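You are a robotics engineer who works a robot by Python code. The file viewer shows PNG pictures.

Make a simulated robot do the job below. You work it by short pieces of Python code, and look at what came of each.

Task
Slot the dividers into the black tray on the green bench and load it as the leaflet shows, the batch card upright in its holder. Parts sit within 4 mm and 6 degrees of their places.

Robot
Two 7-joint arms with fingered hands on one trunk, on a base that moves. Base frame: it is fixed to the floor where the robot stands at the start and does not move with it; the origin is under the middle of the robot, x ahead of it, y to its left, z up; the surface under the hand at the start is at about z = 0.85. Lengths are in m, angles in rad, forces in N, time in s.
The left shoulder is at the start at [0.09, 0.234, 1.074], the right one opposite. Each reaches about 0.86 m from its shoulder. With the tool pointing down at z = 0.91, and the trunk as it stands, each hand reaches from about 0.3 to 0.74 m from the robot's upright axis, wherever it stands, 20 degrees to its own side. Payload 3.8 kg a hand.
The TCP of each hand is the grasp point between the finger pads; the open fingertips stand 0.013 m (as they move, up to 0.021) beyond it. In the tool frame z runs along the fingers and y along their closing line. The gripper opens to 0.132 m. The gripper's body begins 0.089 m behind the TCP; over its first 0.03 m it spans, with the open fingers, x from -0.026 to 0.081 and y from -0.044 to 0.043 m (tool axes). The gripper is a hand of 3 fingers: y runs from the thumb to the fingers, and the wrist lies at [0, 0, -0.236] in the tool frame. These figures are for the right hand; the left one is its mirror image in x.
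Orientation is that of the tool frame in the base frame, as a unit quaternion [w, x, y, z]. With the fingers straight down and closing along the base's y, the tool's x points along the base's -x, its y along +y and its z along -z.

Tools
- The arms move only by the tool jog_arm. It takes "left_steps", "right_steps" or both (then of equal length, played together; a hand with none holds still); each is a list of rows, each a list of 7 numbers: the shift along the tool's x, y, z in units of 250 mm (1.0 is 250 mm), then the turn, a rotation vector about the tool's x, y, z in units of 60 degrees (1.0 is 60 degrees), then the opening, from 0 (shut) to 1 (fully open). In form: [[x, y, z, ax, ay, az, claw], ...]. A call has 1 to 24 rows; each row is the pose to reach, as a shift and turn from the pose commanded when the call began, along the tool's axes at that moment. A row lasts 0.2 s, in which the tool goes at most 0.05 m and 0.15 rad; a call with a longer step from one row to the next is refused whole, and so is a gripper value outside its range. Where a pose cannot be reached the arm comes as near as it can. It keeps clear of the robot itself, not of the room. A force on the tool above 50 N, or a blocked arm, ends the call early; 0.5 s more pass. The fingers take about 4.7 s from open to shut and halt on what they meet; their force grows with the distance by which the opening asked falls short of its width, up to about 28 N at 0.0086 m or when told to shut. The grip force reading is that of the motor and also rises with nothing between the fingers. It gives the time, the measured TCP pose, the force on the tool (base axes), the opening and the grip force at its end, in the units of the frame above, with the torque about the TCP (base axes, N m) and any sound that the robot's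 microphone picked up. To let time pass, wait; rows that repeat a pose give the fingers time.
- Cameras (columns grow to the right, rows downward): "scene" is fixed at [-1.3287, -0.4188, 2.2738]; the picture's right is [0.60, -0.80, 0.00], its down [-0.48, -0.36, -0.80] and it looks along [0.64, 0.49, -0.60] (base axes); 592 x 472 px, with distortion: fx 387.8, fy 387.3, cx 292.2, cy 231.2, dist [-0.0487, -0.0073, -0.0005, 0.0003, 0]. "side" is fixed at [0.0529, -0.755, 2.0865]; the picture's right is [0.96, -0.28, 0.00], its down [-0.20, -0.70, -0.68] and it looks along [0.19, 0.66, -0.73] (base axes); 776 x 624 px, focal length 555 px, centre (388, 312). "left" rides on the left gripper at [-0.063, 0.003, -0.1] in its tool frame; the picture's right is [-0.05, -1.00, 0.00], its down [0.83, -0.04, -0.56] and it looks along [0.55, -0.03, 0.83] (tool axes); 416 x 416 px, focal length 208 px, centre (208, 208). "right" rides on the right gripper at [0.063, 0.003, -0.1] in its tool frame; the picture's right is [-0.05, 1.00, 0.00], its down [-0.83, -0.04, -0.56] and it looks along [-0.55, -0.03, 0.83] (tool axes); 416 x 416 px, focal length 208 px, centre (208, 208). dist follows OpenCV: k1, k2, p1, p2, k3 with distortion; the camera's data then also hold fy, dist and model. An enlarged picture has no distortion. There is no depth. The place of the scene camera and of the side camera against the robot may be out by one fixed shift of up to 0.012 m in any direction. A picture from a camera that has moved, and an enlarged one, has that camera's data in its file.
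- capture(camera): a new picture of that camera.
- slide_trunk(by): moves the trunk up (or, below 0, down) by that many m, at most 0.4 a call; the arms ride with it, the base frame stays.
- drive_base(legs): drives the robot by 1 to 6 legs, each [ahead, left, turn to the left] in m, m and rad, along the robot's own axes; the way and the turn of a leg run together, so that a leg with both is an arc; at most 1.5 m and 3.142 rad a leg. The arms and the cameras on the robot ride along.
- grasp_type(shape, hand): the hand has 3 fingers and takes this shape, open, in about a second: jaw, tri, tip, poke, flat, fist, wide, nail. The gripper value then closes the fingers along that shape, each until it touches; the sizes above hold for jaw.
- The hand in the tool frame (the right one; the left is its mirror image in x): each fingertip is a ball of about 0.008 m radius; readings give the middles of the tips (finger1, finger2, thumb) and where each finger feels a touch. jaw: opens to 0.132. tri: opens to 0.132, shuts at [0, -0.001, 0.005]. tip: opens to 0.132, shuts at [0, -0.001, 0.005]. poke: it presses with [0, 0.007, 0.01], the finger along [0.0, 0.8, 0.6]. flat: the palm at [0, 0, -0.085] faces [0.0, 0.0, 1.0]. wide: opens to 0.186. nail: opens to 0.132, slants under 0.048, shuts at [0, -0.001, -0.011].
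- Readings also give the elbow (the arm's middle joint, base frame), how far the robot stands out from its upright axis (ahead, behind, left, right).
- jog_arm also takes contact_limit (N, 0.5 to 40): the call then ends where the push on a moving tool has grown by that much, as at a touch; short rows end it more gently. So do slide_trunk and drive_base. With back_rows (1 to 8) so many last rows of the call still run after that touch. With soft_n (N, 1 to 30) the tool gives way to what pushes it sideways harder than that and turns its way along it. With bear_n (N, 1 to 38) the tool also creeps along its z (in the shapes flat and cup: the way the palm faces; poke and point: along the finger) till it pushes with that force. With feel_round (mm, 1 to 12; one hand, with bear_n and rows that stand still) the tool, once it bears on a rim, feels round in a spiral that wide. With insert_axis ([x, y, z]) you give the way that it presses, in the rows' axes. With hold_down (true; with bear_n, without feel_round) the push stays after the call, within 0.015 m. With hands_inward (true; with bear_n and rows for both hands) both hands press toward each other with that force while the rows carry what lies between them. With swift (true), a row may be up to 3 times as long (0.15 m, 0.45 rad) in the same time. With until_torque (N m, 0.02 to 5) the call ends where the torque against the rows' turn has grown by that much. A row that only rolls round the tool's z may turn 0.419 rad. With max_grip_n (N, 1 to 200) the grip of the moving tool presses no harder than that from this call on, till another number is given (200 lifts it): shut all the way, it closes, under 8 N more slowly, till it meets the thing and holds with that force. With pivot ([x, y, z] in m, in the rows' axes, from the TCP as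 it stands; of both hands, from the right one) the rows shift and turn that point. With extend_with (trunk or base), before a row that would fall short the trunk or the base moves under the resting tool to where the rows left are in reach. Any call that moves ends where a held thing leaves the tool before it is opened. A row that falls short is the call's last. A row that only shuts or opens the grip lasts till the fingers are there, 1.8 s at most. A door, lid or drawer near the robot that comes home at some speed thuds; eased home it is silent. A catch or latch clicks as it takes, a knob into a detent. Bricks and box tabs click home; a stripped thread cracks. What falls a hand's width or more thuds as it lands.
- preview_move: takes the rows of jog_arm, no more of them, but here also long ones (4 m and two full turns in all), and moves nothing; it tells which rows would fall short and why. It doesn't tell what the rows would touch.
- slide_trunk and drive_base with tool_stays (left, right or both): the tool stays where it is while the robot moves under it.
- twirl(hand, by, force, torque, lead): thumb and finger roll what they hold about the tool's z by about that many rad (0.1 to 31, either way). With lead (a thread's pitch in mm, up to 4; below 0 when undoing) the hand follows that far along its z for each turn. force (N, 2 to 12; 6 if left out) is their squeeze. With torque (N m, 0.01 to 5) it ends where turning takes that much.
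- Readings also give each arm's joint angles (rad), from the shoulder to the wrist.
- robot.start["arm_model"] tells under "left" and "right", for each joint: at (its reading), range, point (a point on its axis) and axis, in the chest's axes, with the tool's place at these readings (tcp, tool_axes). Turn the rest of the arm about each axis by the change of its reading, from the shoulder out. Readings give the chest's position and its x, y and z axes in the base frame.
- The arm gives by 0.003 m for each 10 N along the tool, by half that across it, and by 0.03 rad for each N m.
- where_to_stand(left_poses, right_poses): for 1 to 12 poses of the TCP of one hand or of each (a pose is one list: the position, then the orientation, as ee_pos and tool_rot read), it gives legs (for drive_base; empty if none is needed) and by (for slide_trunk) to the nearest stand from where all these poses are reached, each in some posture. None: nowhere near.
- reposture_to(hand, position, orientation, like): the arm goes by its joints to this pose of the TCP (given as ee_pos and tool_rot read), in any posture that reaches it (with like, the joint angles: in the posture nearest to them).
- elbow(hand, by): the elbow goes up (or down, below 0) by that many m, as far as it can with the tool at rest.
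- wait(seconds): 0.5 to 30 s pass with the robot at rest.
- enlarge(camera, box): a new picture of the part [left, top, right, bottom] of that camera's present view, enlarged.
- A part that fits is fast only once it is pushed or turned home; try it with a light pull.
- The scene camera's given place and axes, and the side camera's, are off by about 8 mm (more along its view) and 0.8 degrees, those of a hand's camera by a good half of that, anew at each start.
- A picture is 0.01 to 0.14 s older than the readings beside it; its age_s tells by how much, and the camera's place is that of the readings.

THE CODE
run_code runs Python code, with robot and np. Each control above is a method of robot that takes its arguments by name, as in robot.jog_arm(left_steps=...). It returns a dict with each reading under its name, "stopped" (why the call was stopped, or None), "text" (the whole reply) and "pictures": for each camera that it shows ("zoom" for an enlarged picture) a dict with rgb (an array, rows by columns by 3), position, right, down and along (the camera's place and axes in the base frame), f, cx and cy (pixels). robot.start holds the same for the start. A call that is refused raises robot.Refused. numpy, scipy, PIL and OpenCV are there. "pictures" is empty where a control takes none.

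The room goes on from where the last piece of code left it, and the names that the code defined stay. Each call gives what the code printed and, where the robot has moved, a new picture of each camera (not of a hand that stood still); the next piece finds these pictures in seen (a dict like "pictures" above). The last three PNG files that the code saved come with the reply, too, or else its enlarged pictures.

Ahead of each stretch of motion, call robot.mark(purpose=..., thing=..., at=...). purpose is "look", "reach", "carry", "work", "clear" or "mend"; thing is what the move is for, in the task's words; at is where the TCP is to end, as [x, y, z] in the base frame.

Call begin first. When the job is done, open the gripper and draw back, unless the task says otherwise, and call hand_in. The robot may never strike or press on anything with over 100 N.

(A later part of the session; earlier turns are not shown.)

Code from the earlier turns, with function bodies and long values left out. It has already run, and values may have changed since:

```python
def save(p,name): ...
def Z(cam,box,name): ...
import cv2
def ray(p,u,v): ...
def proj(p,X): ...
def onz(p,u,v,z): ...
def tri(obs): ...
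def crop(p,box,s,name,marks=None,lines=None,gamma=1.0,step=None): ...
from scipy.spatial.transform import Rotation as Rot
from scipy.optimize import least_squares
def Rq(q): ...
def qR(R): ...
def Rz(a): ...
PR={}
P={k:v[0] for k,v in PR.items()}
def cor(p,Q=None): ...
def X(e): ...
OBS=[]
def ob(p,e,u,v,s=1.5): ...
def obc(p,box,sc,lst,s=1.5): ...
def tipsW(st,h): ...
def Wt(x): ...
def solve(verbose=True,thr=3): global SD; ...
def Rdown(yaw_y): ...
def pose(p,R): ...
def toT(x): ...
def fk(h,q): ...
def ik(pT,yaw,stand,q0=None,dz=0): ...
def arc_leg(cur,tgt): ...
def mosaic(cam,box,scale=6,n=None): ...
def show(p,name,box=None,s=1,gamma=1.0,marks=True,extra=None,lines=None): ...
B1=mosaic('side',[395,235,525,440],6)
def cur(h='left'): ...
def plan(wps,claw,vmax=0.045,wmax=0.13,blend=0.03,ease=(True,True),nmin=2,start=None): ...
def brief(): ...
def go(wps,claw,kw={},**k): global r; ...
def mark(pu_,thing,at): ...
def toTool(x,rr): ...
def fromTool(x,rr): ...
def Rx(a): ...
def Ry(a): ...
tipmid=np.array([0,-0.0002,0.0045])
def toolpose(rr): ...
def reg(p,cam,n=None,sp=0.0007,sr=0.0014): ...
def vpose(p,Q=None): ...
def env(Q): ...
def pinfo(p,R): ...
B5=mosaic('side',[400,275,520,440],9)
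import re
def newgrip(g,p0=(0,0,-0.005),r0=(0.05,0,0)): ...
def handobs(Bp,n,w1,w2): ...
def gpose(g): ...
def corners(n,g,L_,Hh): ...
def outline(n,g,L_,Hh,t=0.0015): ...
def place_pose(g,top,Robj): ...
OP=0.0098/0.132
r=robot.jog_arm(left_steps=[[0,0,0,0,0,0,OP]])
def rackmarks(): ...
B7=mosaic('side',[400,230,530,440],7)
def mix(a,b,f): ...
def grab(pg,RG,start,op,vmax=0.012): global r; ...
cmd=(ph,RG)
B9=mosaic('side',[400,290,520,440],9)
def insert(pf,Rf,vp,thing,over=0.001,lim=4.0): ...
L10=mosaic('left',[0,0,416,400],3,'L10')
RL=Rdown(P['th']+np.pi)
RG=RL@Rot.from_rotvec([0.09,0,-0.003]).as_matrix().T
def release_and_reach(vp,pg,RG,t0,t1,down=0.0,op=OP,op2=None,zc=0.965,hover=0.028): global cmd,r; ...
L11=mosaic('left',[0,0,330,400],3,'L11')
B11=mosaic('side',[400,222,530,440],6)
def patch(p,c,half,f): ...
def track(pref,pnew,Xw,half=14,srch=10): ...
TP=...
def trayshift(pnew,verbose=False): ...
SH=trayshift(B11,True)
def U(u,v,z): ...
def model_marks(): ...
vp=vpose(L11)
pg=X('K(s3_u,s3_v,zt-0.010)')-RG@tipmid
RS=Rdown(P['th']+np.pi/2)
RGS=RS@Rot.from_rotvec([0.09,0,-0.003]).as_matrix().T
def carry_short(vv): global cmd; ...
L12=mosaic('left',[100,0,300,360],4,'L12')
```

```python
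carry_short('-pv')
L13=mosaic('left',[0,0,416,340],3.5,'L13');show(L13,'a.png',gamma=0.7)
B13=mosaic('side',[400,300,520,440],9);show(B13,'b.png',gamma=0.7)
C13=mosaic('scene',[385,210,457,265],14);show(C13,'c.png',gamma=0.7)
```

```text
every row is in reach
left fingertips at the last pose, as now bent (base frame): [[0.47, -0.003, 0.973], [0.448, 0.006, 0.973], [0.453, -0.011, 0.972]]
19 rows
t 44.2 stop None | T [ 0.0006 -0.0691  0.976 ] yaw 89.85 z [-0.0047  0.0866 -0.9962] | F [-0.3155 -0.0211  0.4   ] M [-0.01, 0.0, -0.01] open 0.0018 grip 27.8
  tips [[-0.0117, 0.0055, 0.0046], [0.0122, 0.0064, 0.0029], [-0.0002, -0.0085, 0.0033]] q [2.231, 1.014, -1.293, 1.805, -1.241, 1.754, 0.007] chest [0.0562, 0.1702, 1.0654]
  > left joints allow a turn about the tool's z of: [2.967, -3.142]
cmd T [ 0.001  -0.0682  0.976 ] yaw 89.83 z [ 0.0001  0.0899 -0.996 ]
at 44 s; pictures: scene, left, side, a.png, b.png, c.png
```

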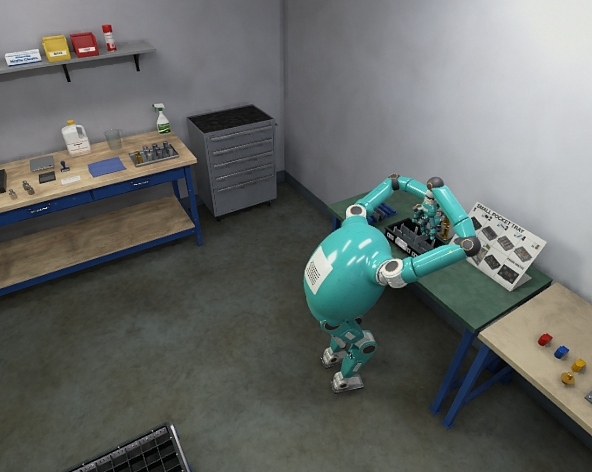

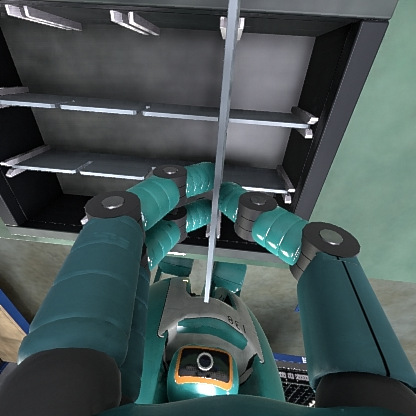

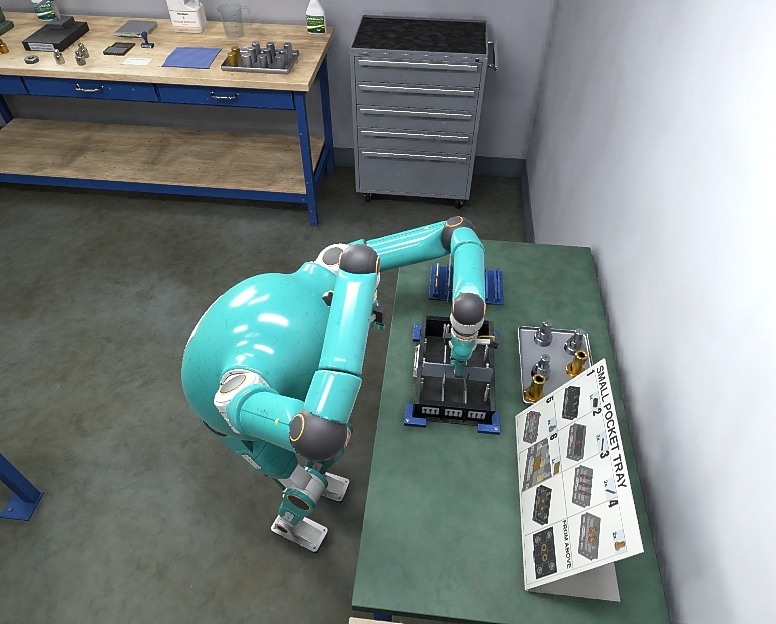

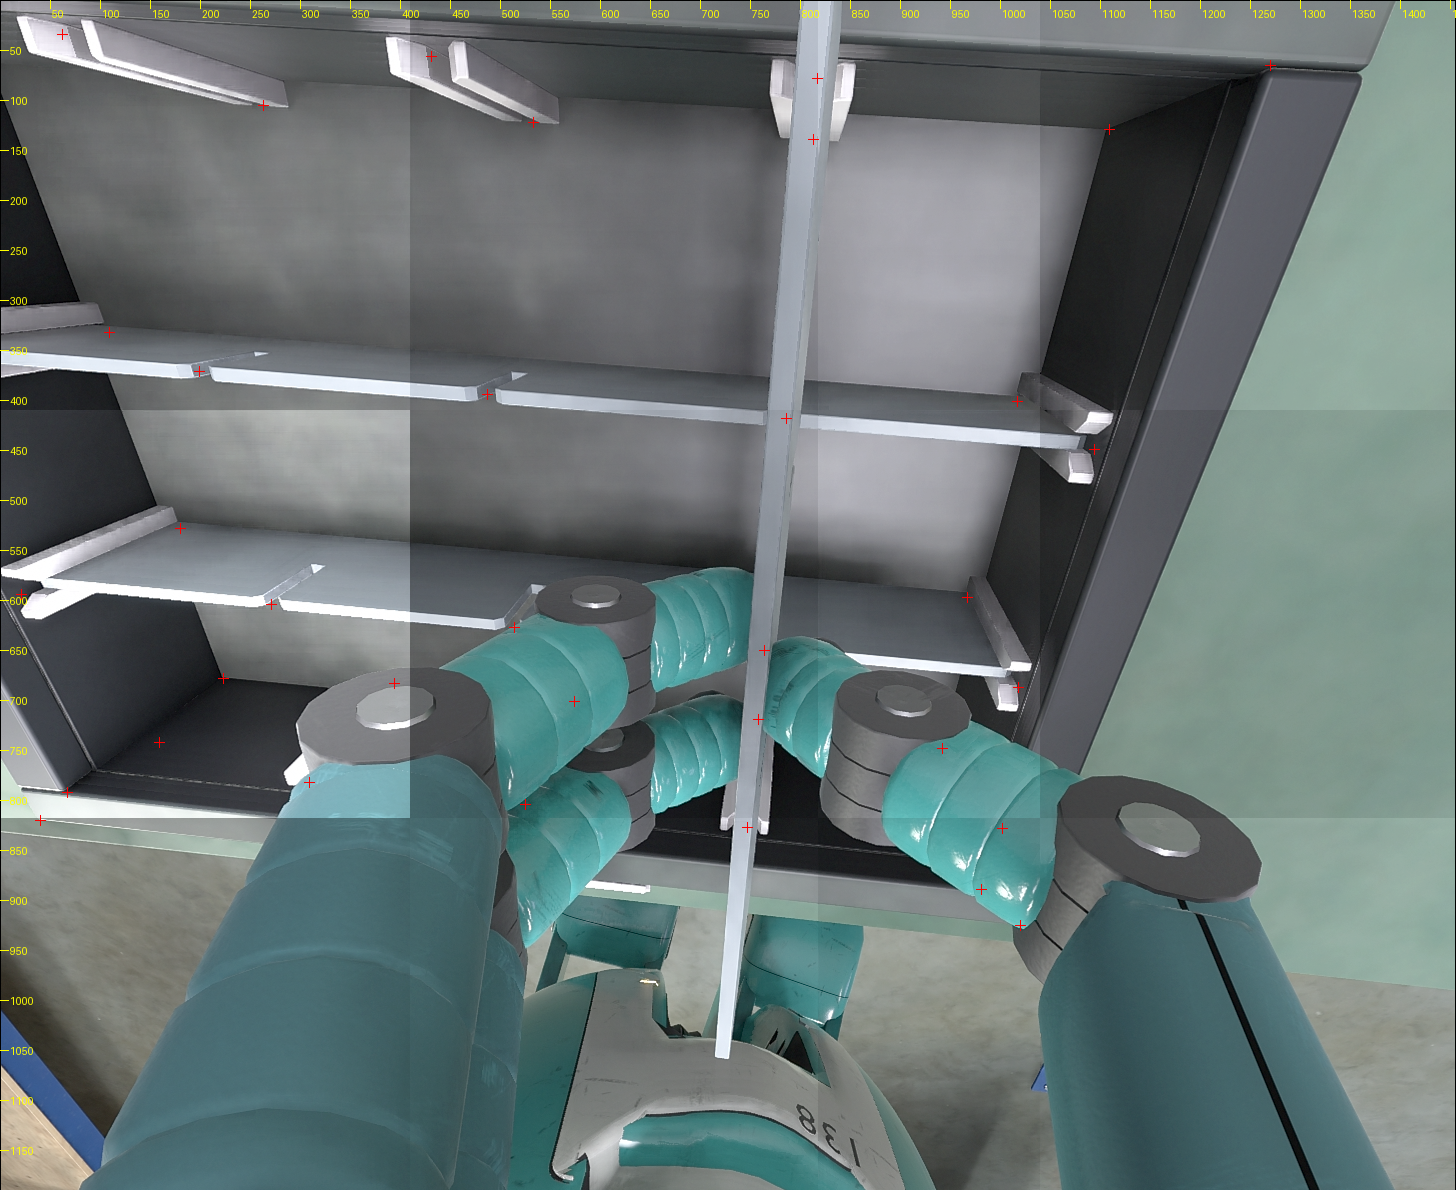

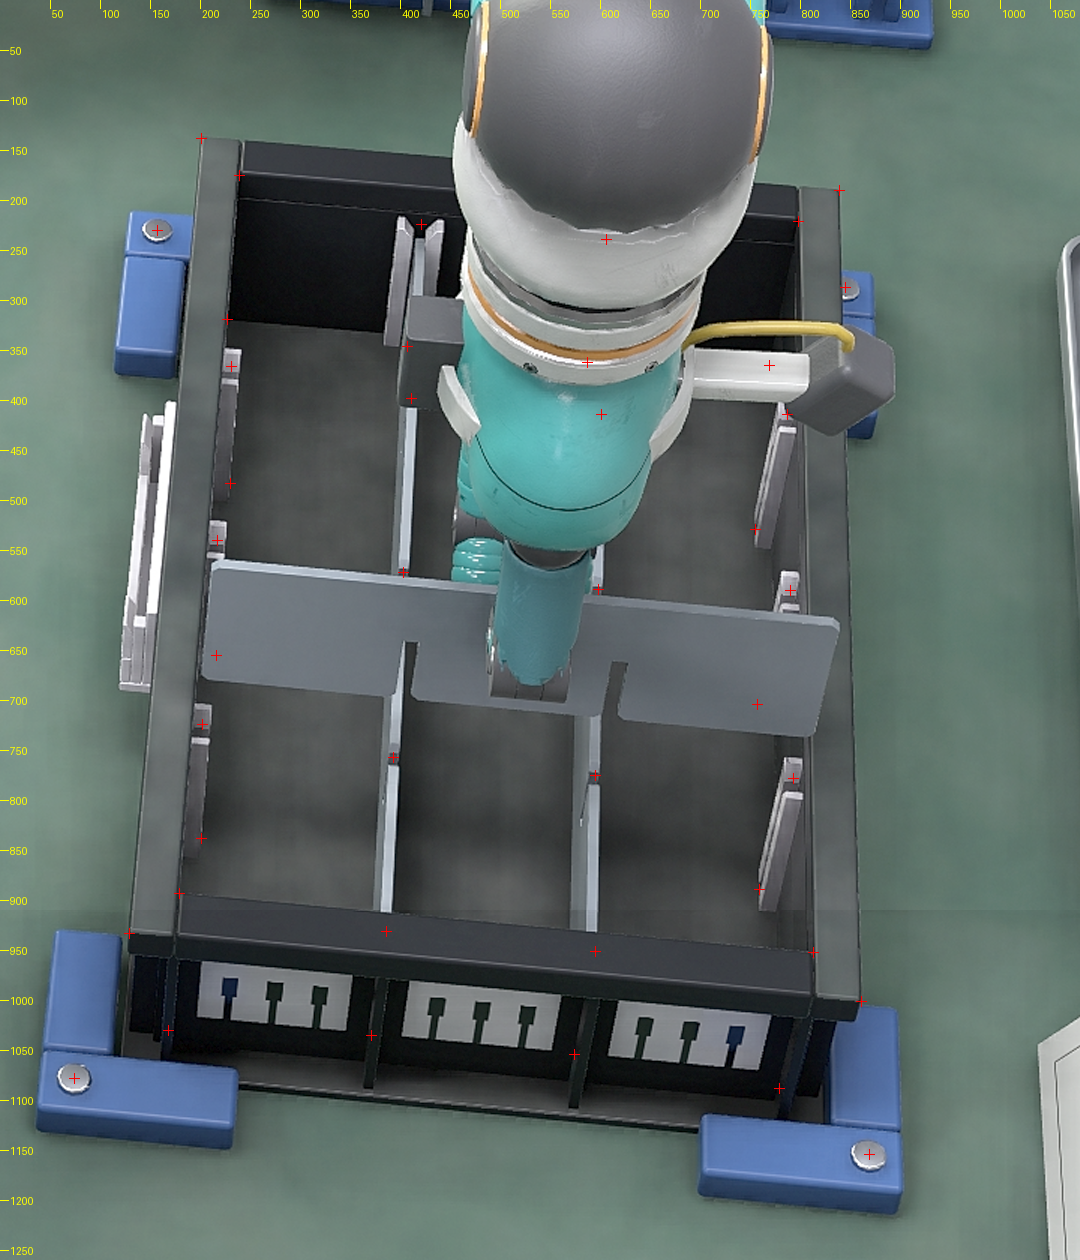

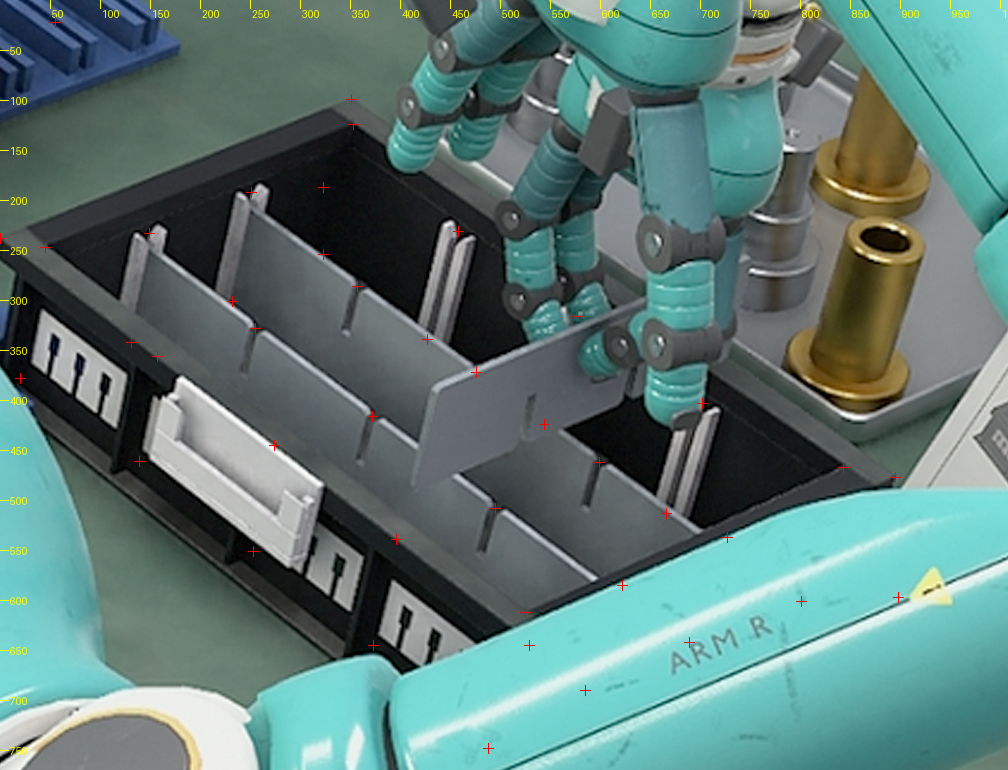

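```python
from scipy.ndimage import map_coordinates, gaussian_filter1d
EDG=[]
def solve(verbose=False,thr=3,only=None):
    allk=list(PR.keys())
    for k in allk: P.setdefault(k,PR[k][0])
    keys=allk if only is None else [k for k in allk if any(k==o or k.startswith(o+'_') for o in only)]
    use=lambda p,e: only is None or p.get('id') in only or any(re.search(r'\b'+o+r'(\b|_)',e) for o in only)
    O=[o for o in OBS if use(o[0],o[1])];Ed=[o for o in EDG if use(o[0],o[1])]
    x0=np.array([P[k] for k in keys]);m=np.array([PR[k][0] for k in keys]);s=np.array([PR[k][1] for k in keys])
    def res(x):
        Q=dict(P);Q.update(zip(keys,x));E=env(Q);cs={};r=[]
        for p,e,c,u,v,sg in O:
            if id(p) not in cs: cs[id(p)]=cor(p,Q)
            r+=list((proj(cs[id(p)],eval(c,E))-[u,v])/sg)
        for p,e,c,pts,sg in Ed:
            if id(p) not in cs: cs[id(p)]=cor(p,Q)
            a,b=proj(cs[id(p)],np.array(eval(c,E)));t=(b-a)/np.linalg.norm(b-a)
            r+=list((pts-a)@[-t[1],t[0]]/sg)
        return np.concatenate([r,(x-m)/s])
    o=least_squares(res,x0,x_scale=0.001,loss='soft_l1',f_scale=2,ftol=1e-5)
    P.update(zip(keys,o.x))
    SD.update(zip(keys,np.sqrt(np.diag(np.linalg.inv(o.jac.T@o.jac)))))
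    r=res(o.x);n=2*len(O)+2*len(Ed)
    print('rms',round(np.sqrt(np.mean(r[:n]**2)),2))
    for i,o_ in enumerate(O+Ed):
        if np.abs(r[2*i:2*i+2]).max()>thr: print('  big',i,o_[0].get('id',o_[0]['cam']),o_[1],r[2*i:2*i+2]*o_[-1])
    if verbose: print('; '.join(f'{k}={P[k]:.4f}({SD[k]*1000:.1f})' for k in keys if only or PR[k][1]>0.0015))
def edge(p,ea,eb,w=5,sg=1.0,sign=0,add=True):
    a,b=proj(cor(p),np.array([X(ea),X(eb)]));L=np.linalg.norm(b-a);t=(b-a)/L;n=np.array([-t[1],t[0]])
    g=np.sqrt(p['rgb'].astype(float).mean(2));off=np.arange(-w-3,w+3.01,0.25);S_=[];O_=[]
    for s in np.linspace(3,L-3,25):
        pts=a+t*(s+np.arange(-3,4))[:,None,None]+n*off[None,:,None]
        if pts.min()<1 or pts[...,0].max()>g.shape[1]-2 or pts[...,1].max()>g.shape[0]-2: continue
        pr=map_coordinates(g,[pts[...,1]-.5,pts[...,0]-.5],order=1).mean(0);dg=gaussian_filter1d(pr,3,order=1)
        dg=np.abs(dg) if sign==0 else dg*sign;dg[np.abs(off)>w]=-1
        S_.append(s);O_.append(off[dg.argmax()])
    S_=np.array(S_);O_=np.array(O_)
    o=least_squares(lambda x:x[0]+(x[1]-x[0])*(S_-S_[0])/(S_[-1]-S_[0])-O_,[np.median(O_)]*2,loss='cauchy',f_scale=0.4)
    inl=np.mean(np.abs(o.fun)<0.8)
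    print('  edge',ea,np.round(o.x,1),'inl',round(inl,2))
    if add and inl>0.55:
        e=f'[{ea},{eb}]';EDG.append((p,e,compile(e,'e','eval'),np.array([a+t*S_[0]+n*o.x[0],a+t*S_[-1]+n*o.x[1]]),sg))
def Gs(n,g): return lambda x,y,z:f'G("{n}","{g}",{x},{y},{z})'
newgrip('g3',(0,0.001,-0.008),(0.1,0,0));g=Gs('L13','g3');Hd='(zt-zb)'
obc(L13,(0,0),1,[(g('Ls-ch',0,0),722,1057),(U('bi','-ai','zf'),1109,129),(U('bi','-ai','zr'),1268,68),(U('-bi','ai','zf'),223,679),(U('bi-rd',0,'zf'),531,122),(U('bi-rd','pv','zf'),262,105),(U('bi-rd','-pv','zf'),809,139),(U('pu','-ai+rd/2','zrib'),1090,450),(U('-pu','-ai+rd/2','zrib'),1015,686),(U('-bi+rd/2','-pv','zrib'),744,828),(U('-bi','ai','zr'),67,792),(U('pu','dl2b','zf+zt-zb'),483,395),(U('pu','dl2b+pv','zf+zt-zb'),196,372),(U('-pu','dl1+pv','zf+zt-zb'),269,602)])
PR['dl2b']=(0,0.001)
obc(B13,(0,0),1,[(g('Ls',-.0015,0),211.5,568),(g('-Ls',-.0015,0),840.5,625),(g('Ls',-.0015,Hd),201,679),(g('-Ls',-.0015,Hd),813,738)],2)
solve(True,only=['L13','g3','dl2b','dl1'])
def short_edges(Bp,g):
    edge(Bp,g('Ls',-.0015,0.004),g('Ls',-.0015,0.044),3);edge(Bp,g('-Ls',-.0015,0.004),g('-Ls',-.0015,0.044),3)
    edge(Bp,g(0.08,-.0015,Hd),g(0.036,-.0015,Hd),3);edge(Bp,g(-0.08,-.0015,Hd),g(-0.036,-.0015,Hd),3)
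    edge(Bp,g(0.08,.0015,0),g(0.036,.0015,0),3);edge(Bp,g(-0.08,.0015,0),g(-0.036,.0015,0),3)
short_edges(B13,g)
def showdiv(Lp,g,name,box,s):
    show(Lp,name,box=box,s=s,marks=False,lines=[[X(g(x0,y,z)),X(g(x0+0.003,y,z))] for x0 in np.arange(-0.08,0.08,0.01) for y,z in [(.0015,0),(-.0015,0),(-.0015,Hd)]])
showdiv(L13,g,'a.png',(700,0,900,560),2.6)
```

```text
rms 0.69
dl1=0.0004(0.4); L13_p0=0.0000(0.3); L13_r0=0.0005(1.1); L13_p1=-0.0006(0.3); L13_r1=0.0009(1.2); L13_p2=0.0002(0.2); L13_r2=0.0003(0.7); g3_p0=0.0003(0.5); g3_r0=0.1278(13.4); g3_p1=0.0006(0.6); g3_r1=-0.0004(10.3); g3_p2=-0.0071(0.8); g3_r2=0.0018(7.9); dl2b=0.0004(0.3)
  edge G("L13","g3",Ls,-0.0015,0.004) [1.9 2.6] inl 1.0
  edge G("L13","g3",-Ls,-0.0015,0.004) [-2.1 -1.3] inl 1.0
  edge G("L13","g3",0.08,-0.0015,(zt-zb)) [-0.5 -0. ] inl 1.0
  edge G("L13","g3",-0.08,-0.0015,(zt-zb)) [-1.2 -0.7] inl 1.0
  edge G("L13","g3",0.08,0.0015,0) [-1.7 -1.1] inl 1.0
  edge G("L13","g3",-0.08,0.0015,0) [-0.2  0.2] inl 0.88
at 44 s; pictures: a.png
```

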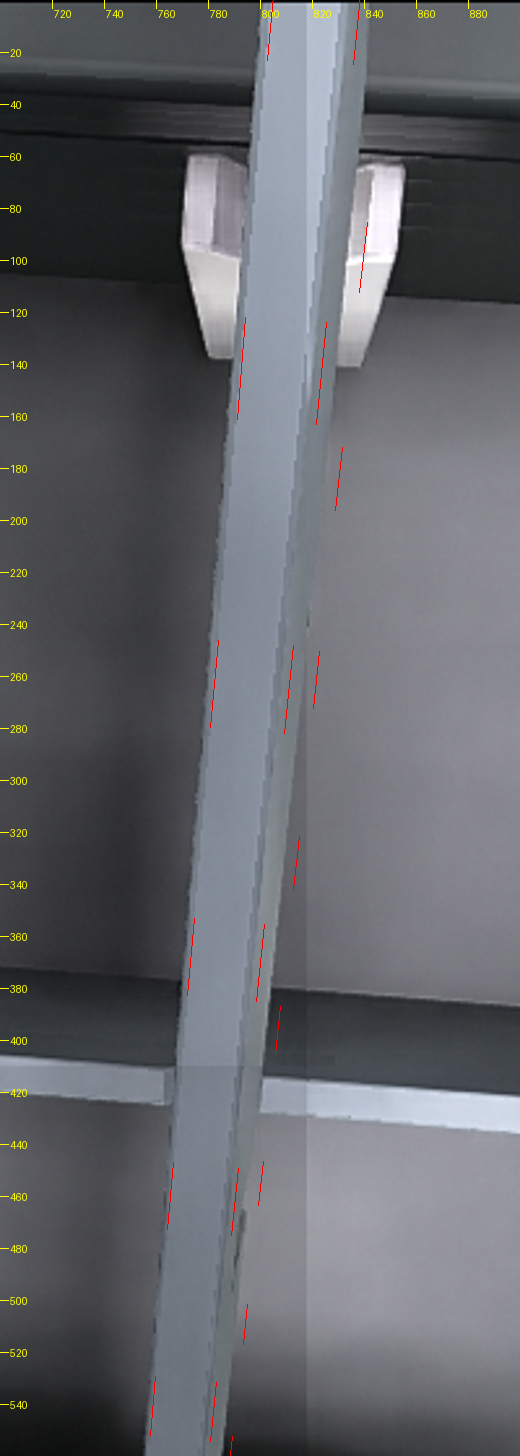

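```python
def short_edgesL(Lp,g):
    edge(Lp,g(-0.078,.0015,0),g(-0.03,.0015,0),5,sign=0)
    edge(Lp,g(0.015,.0015,0),g(0.075,.0015,0),4)
    edge(Lp,g(-0.08,-.0015,Hd),g(-0.04,-.0015,Hd),7)
short_edgesL(L13,g)
solve(False)
solve(True,only=['L13','g3','dl2b','dl1'])
print(P['Ls'],P['bi'],P['Ll'],P['ai'],P['zt']-P['zb'])
vp=vpose(L13);print(pinfo(*vp));corners('L13','g3','Ls','zt-zb')
RS=Rdown(P['th']+np.pi/2+SH[2])
pf,Rf=place_pose('g3',X(U(0,'-pv+0.0002','zf+zt-zb')),RS);print('final',pinfo(pf,Rf),toT(X(U(0,'-pv',0))))
showdiv(L13,g,'a.png',(700,0,900,560),2.2)
```

```text
edge G("L13","g3",-0.078,0.0015,0) [4.3 1.2] inl 0.88
  edge G("L13","g3",0.015,0.0015,0) [ 1.  -0.2] inl 0.96
  edge G("L13","g3",-0.08,-0.0015,(zt-zb)) [6.2 4.4] inl 0.88
rms 0.56
rms 0.58
dl1=0.0003(0.4); L13_p0=-0.0001(0.2); L13_r0=0.0003(1.0); L13_p1=-0.0003(0.2); L13_r1=0.0010(1.2); L13_p2=0.0002(0.2); L13_r2=0.0003(0.7); g3_p0=0.0000(0.2); g3_r0=0.1199(2.4); g3_p1=0.0009(0.1); g3_r1=0.0070(2.8); g3_p2=-0.0070(0.3); g3_r2=-0.0007(1.1); dl2b=0.0003(0.3)
0.0863027623351251 0.08723416016656592 0.1340938129465236 0.13528705718495096 0.04936078247271358
T [ 0.0017 -0.0687  0.9765] yaw 89.97 z [-0.003   0.0867 -0.9962]
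corner -1 0 [ 0.088  -0.0684  0.9827]
corner -1 1 [ 0.0875 -0.07    0.9334]
corner 1 0 [-0.0846 -0.0685  0.9845]
corner 1 1 [-0.0851 -0.0701  0.9351]
final T [ 0.0011 -0.068   0.8946] yaw 89.99 z [ 0.0071  0.1196 -0.9928] [ 0.001  -0.0682  0.    ]
at 44 s; pictures: a.png
```

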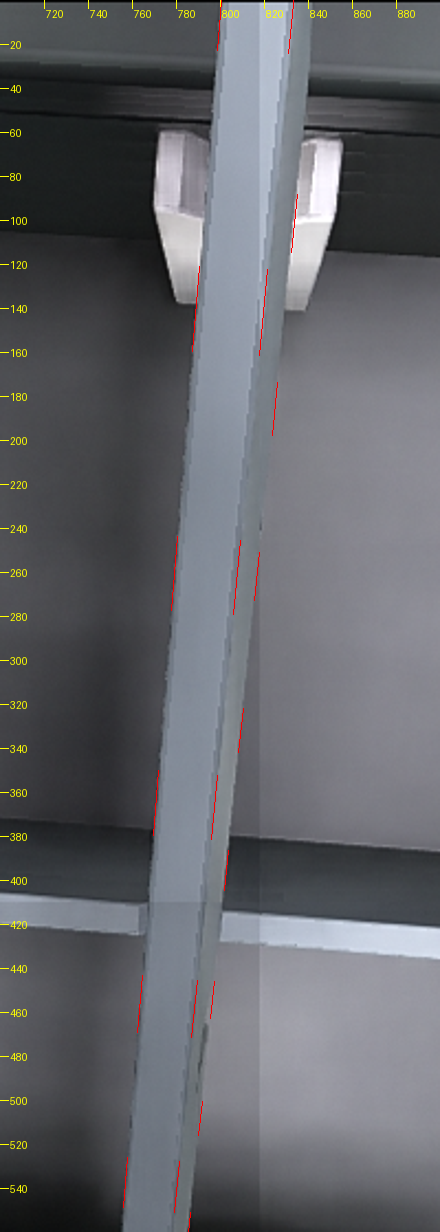

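```python
insert(pf,Rf,vp,'short divider',over=0.0015)
L14=mosaic('left',[0,0,416,400],3,'L14');show(L14,'a.png',gamma=0.7)
B14=mosaic('side',[400,300,520,440],8);show(B14,'b.png',gamma=0.7)
```

```text
18 rows
t 45.9 stop stopped in row 6 (left hand): the force on the tool changed by as much as was asked; the commanded pose now lies on the row's line, as far along as the tool got | T [-0.0001 -0.0674  0.9587] yaw 90.13 z [ 0.0097  0.1261 -0.992 ] | F [-0.1638 -0.3913  0.3   ] M [-0.04, -0.04, 0.01] open 0.0017 grip 28.2
  tips [[-0.0117, 0.0055, 0.0046], [0.0118, 0.0059, 0.0049], [-0.0002, -0.0085, 0.0033]] q [2.21, 0.99, -1.318, 1.82, -1.279, 1.752, 0.031] chest [0.0561, 0.1702, 1.0654]
  > left joints allow a turn about the tool's z of: [2.967, -3.316]
  > stopped in row 6 (left hand): the force on the tool changed by as much as was asked; the commanded pose now lies on the row's line, as far along as the tool got
at 46 s; pictures: scene, left, side, a.png, b.png
```

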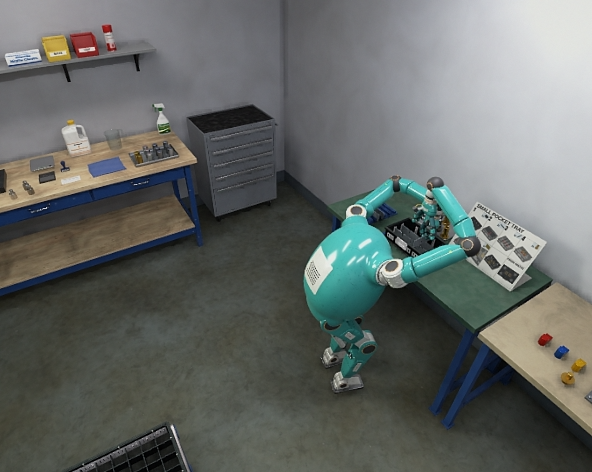

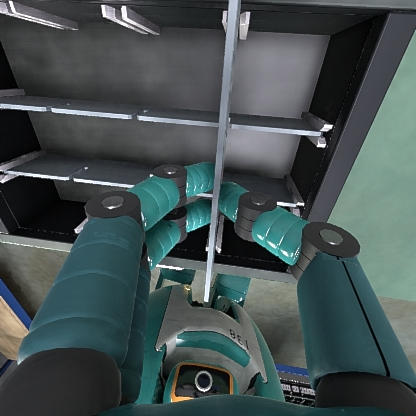

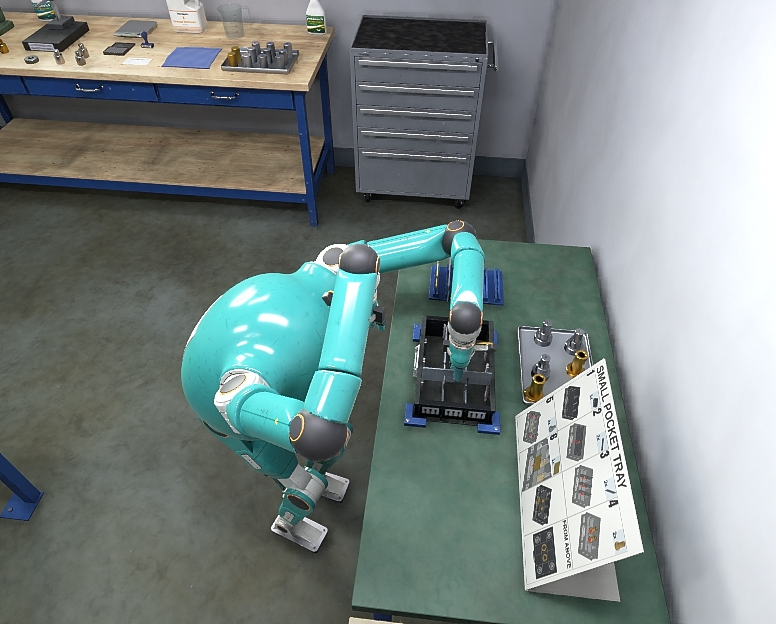

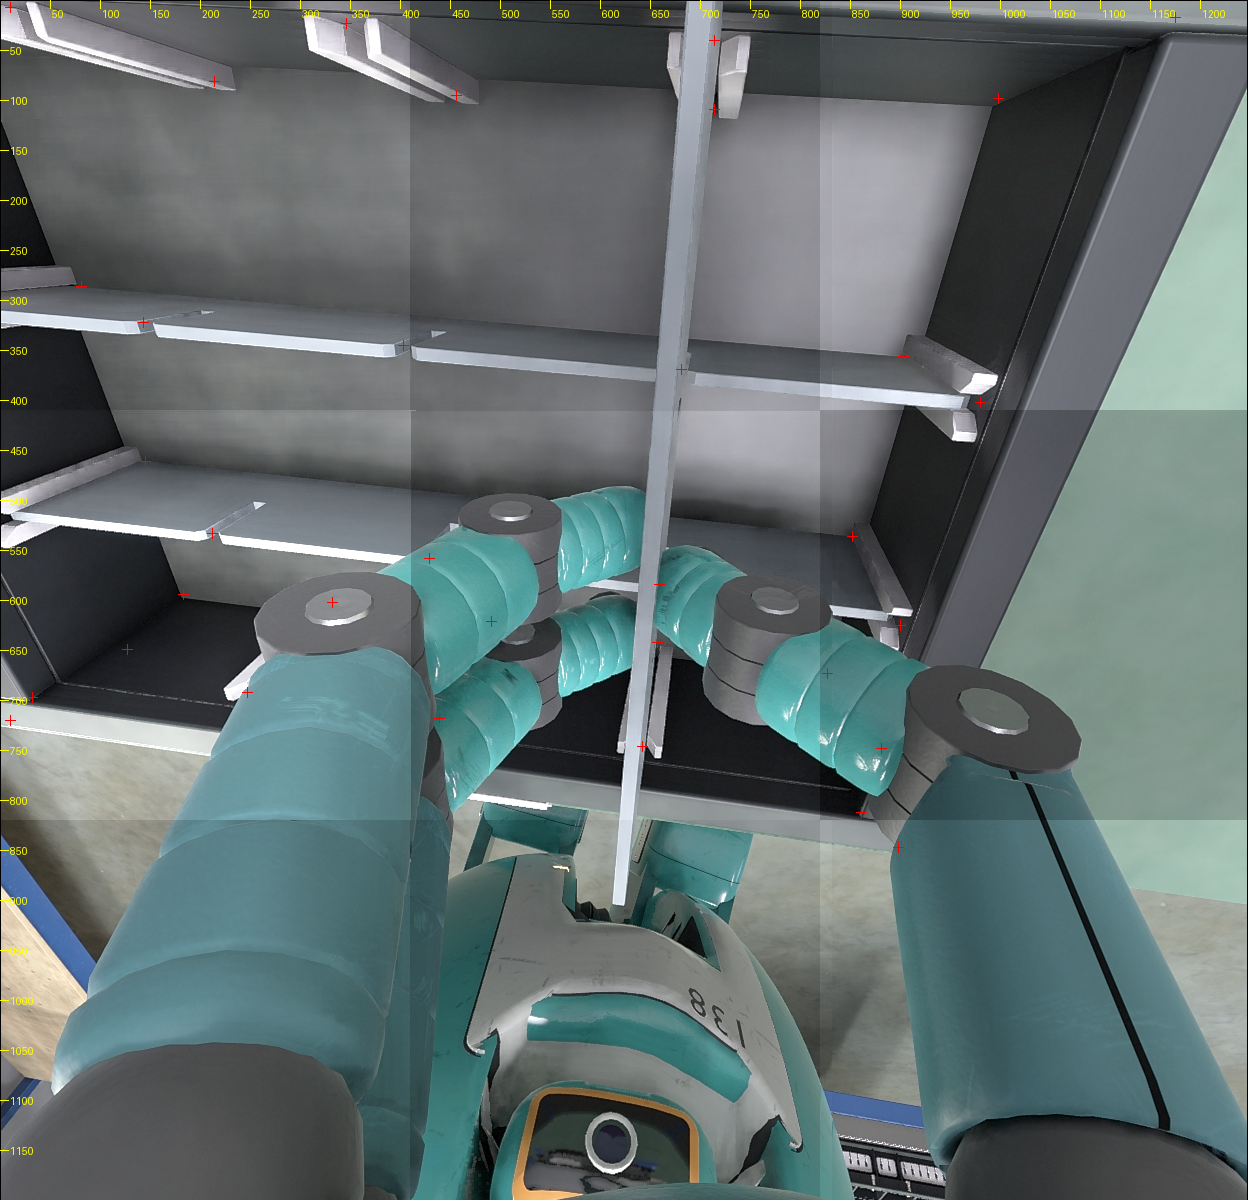

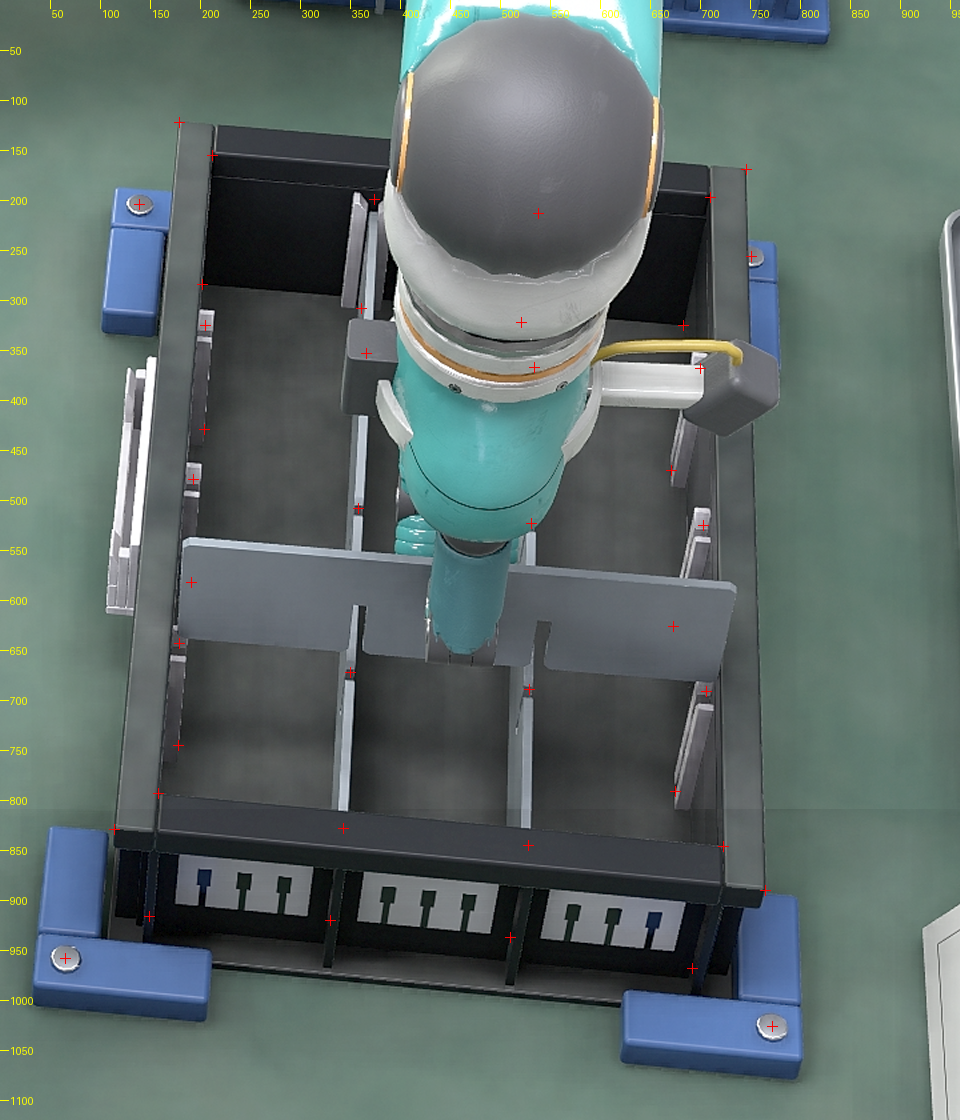

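```python
SH=trayshift(B14)
obc(L14,(0,0),1,[(U('bi','-ai','zf'),993,105),(U('bi','-ai','zr'),1166,31),(U('-bi','ai','zf'),181,597),(U('bi-rd',0,'zf'),454,102),(U('bi-rd','pv','zf'),212,89),(U('bi-rd','-pv','zf'),710,117),(U('pu','-ai+rd/2','zrib'),974,407),(U('-bi+rd/2','-pv','zrib'),640,751),(U('bi-rd/2','-pv','zrib'),709,51)])
gp,gR=gpose('g3');newgrip('g3b',gp,[P[f'g3_r{i}'] for i in range(3)]);g=Gs('L14','g3b')
ob(L14,g('Ls-ch',0,0),619,905)
solve(False,only=['L14','g3b'])
short_edges(B14,g);short_edgesL(L14,g)
solve(True,only=['L14','g3b'])
vp=vpose(L14);print(pinfo(*vp));corners('L14','g3b','Ls','zt-zb')
RS=Rdown(P['th']+np.pi/2+SH[2])
pf,Rf=place_pose('g3b',X(U(0,'-pv+0.0002','zf+zt-zb')),RS);print('final',pinfo(pf,Rf),toT(X(U(0,'-pv',0))))
```

```text
tray shift [ 0.001  -0.0005 -0.0003] n 10 res 0.17355092408875716
rms 0.52
  edge G("L14","g3b",Ls,-0.0015,0.004) [0.9 0.1] inl 1.0
  edge G("L14","g3b",-Ls,-0.0015,0.004) [-0.4 -0.7] inl 0.92
  edge G("L14","g3b",0.08,-0.0015,(zt-zb)) [0.6 0.3] inl 1.0
  edge G("L14","g3b",-0.08,-0.0015,(zt-zb)) [0.4 0.1] inl 1.0
  edge G("L14","g3b",0.08,0.0015,0) [-0.5 -0.8] inl 1.0
  edge G("L14","g3b",-0.08,0.0015,0) [1.5 1.1] inl 1.0
  edge G("L14","g3b",-0.078,0.0015,0) [-0.2 -0.4] inl 0.88
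  edge G("L14","g3b",0.015,0.0015,0) [0.5 0.6] inl 0.88
  edge G("L14","g3b",-0.08,-0.0015,(zt-zb)) [-0.5 -0.2] inl 0.72
rms 0.47
L14_p0=0.0009(0.2); L14_r0=-0.0012(1.2); L14_p1=-0.0010(0.3); L14_r1=-0.0003(1.2); L14_p2=-0.0002(0.2); L14_r2=-0.0001(0.9); g3b_p0=0.0001(0.2); g3b_r0=0.1221(2.8); g3b_p1=0.0009(0.1); g3b_r1=0.0003(3.6); g3b_p2=-0.0072(0.3); g3b_r2=-0.0002(1.3)
T [ 0.0012 -0.0688  0.9579] yaw 90.06 z [ 0.0107  0.1256 -0.992 ]
corner -1 0 [ 0.0874 -0.0688  0.9661]
corner -1 1 [ 0.0879 -0.0686  0.9167]
corner 1 0 [-0.0852 -0.0688  0.9643]
corner 1 1 [-0.0847 -0.0686  0.915 ]
final T [ 0.0011 -0.068   0.8944] yaw 89.97 z [ 0.0004  0.1218 -0.9926] [ 0.001  -0.0681  0.    ]
at 46 s; pictures: none, as the robot has not moved
```

```python
insert(pf,Rf,vp,'short divider',over=0.0015,lim=7)
L15=mosaic('left',[0,0,416,400],3,'L15');show(L15,'a.png',gamma=0.7)
B15=mosaic('side',[400,300,520,440],8);show(B15,'b.png',gamma=0.7)
```

```text
14 rows
t 49.0 stop None | T [ 0.0014 -0.0679  0.8951] yaw 89.86 z [-0.0018  0.1237 -0.9923] | F [1.1695 0.047  3.6   ] M [0.01, 0.02, 0.01] open 0.0018 grip 28.1
  tips [[-0.0117, 0.0055, 0.0046], [0.0122, 0.0052, 0.0042], [-0.0003, -0.0067, 0.0025]] q [2.096, 0.979, -1.358, 1.868, -1.382, 1.656, 0.047] chest [0.0558, 0.1703, 1.0655]
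  > left joints allow a turn about the tool's z of: [2.967, -2.967]
at 49 s; pictures: scene, left, side, a.png, b.png
```

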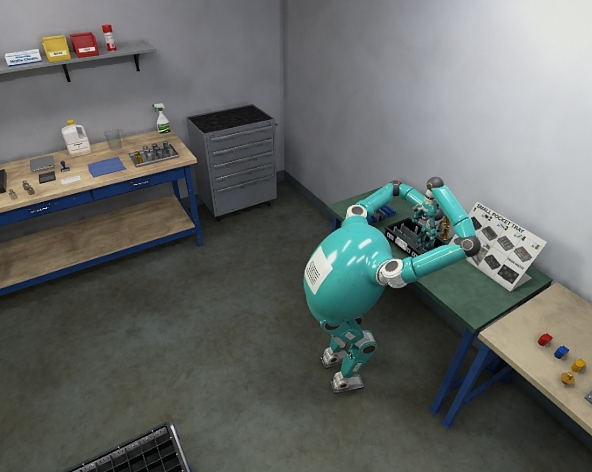

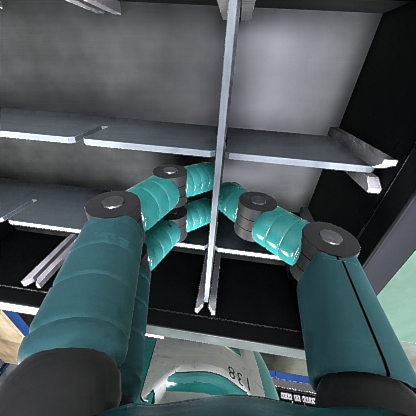

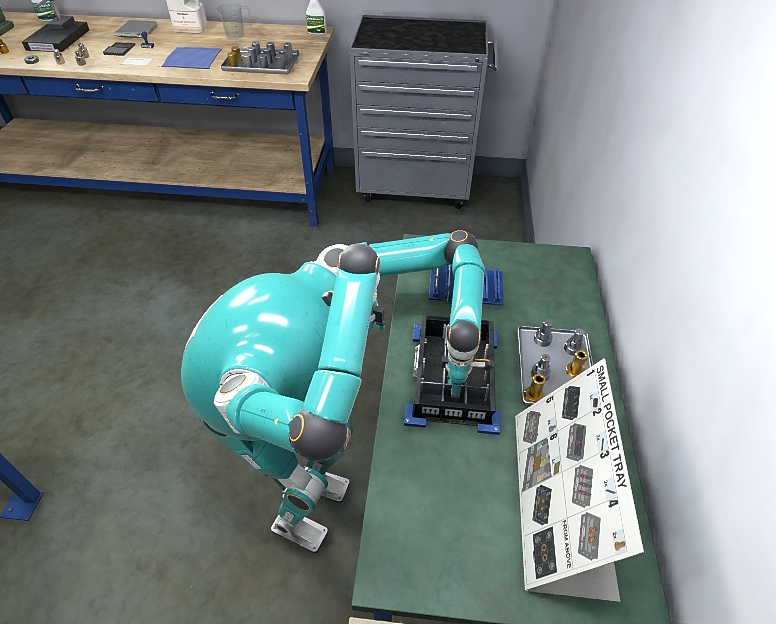

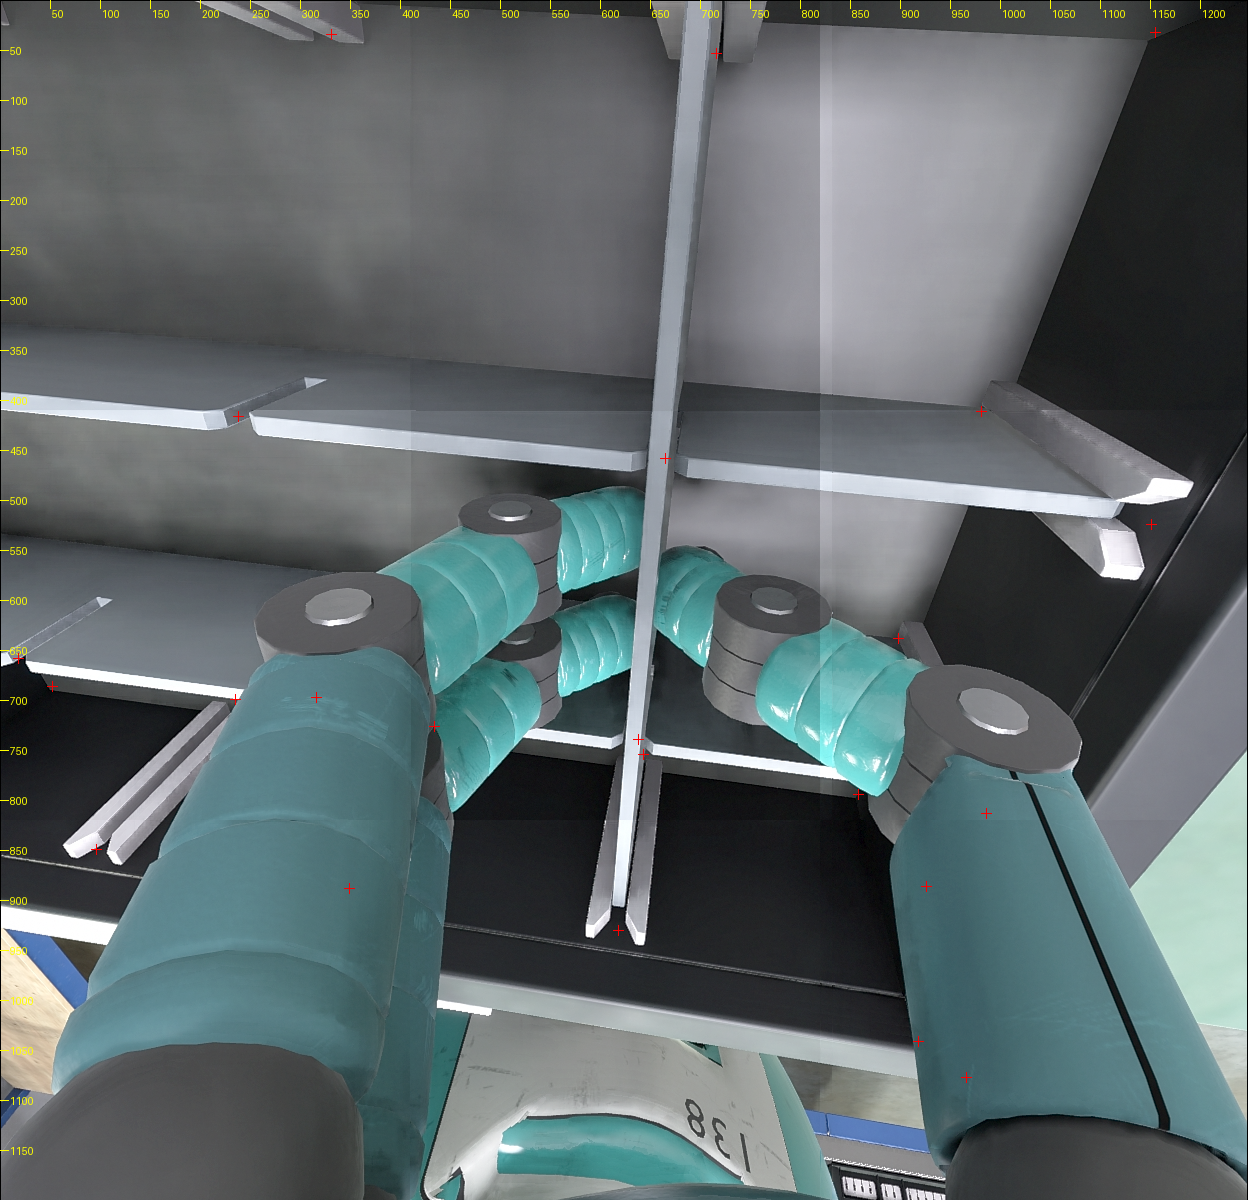

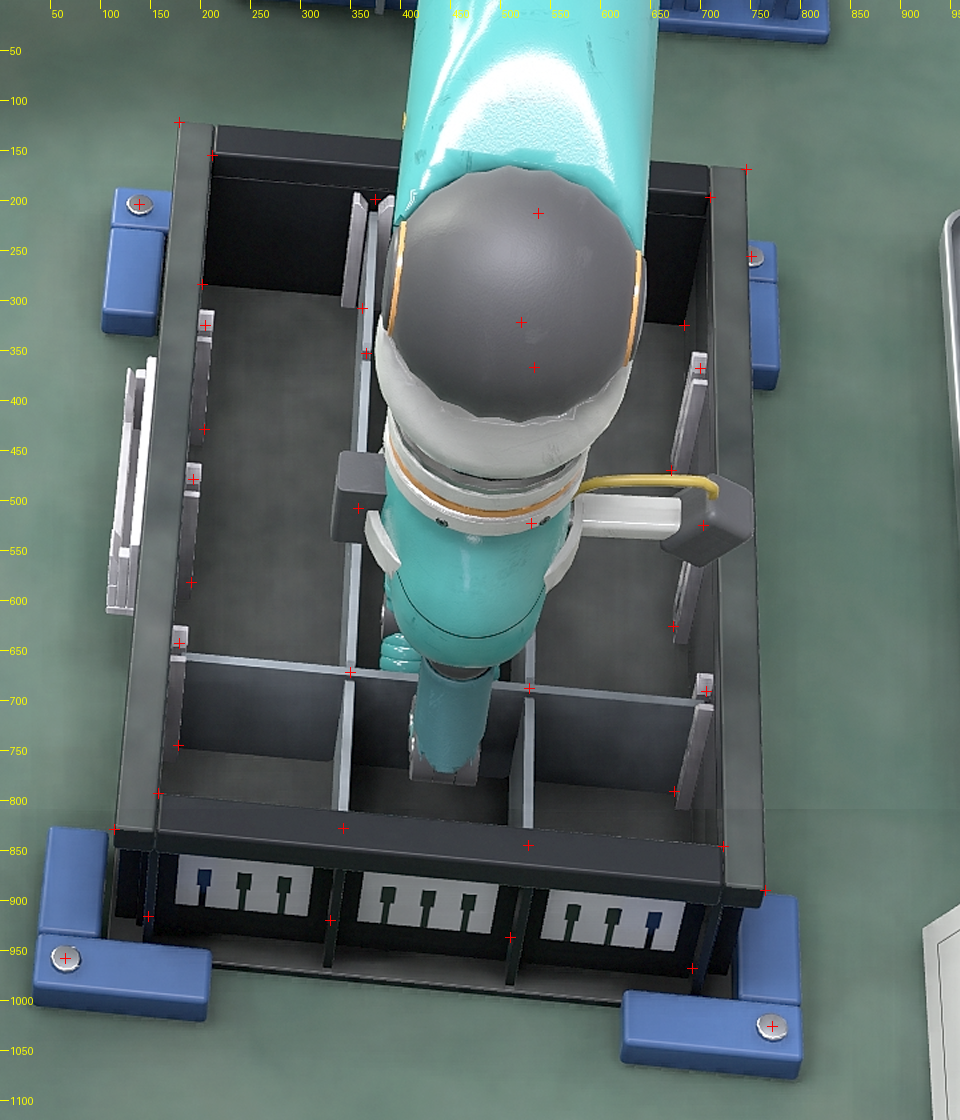

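```python
RL=Rdown(P['th']+np.pi)
RG=RL@Rx(-0.11);RGS=RS@Rx(-0.12)
pg=X('K(s2_u,s2_v,zt-0.0105)')-RG@tipmid
release_and_reach((pf-[0,0,0.001],Rf),pg,RG,'short divider','short divider')
L16=mosaic('left',[0,0,330,400],3,'L16');show(L16,'a.png',gamma=0.7);print(pinfo(*vpose(L16)))
B16=mosaic('side',[400,222,530,440],6);show(B16,'b.png',gamma=0.7);SH=trayshift(B16)
```

```text
t 50.8 stop None | T [ 0.0014 -0.0679  0.895 ] yaw 89.85 z [-0.0038  0.1233 -0.9924] | F [-0.0167 -0.223  -0.1   ] M [0.0, 0.02, 0.03] open 0.0093 grip 0.0
  tips [[-0.012, 0.0118, 0.0058], [0.0125, 0.012, 0.0051], [0.0006, -0.013, 0.0035]] q [2.096, 0.979, -1.358, 1.868, -1.381, 1.658, 0.049] chest [0.0561, 0.1701, 1.0654]
  > left joints allow a turn about the tool's z of: [2.967, -2.967]
16 rows
t 54.4 stop None | T [0.0107 0.3628 0.9256] yaw 180.08 z [-0.108   0.0002 -0.9942] | F [-0.3534  0.0713  0.3   ] M [0.0, -0.01, 0.0] open 0.0101 grip 0.1
  tips [[-0.012, 0.0118, 0.0058], [0.0125, 0.012, 0.0051], [0.0006, -0.013, 0.0035]] q [1.955, 2.11, -1.487, 1.817, -1.243, 1.635, 0.412] chest [0.0562, 0.1701, 1.0653]
  > left joints allow a turn about the tool's z of: [3.316, -2.618]
cmd T [0.0111 0.3603 0.9277] yaw 180.00 z [-0.1098  0.     -0.994 ]
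T [0.0112 0.3622 0.9272] yaw 180.07 z [-0.1094 -0.0005 -0.994 ]
tray shift [ 0.001  -0.0005 -0.0001] n 11 res 0.23267794699248423
at 54 s; pictures: scene, left, side, a.png, b.png
```

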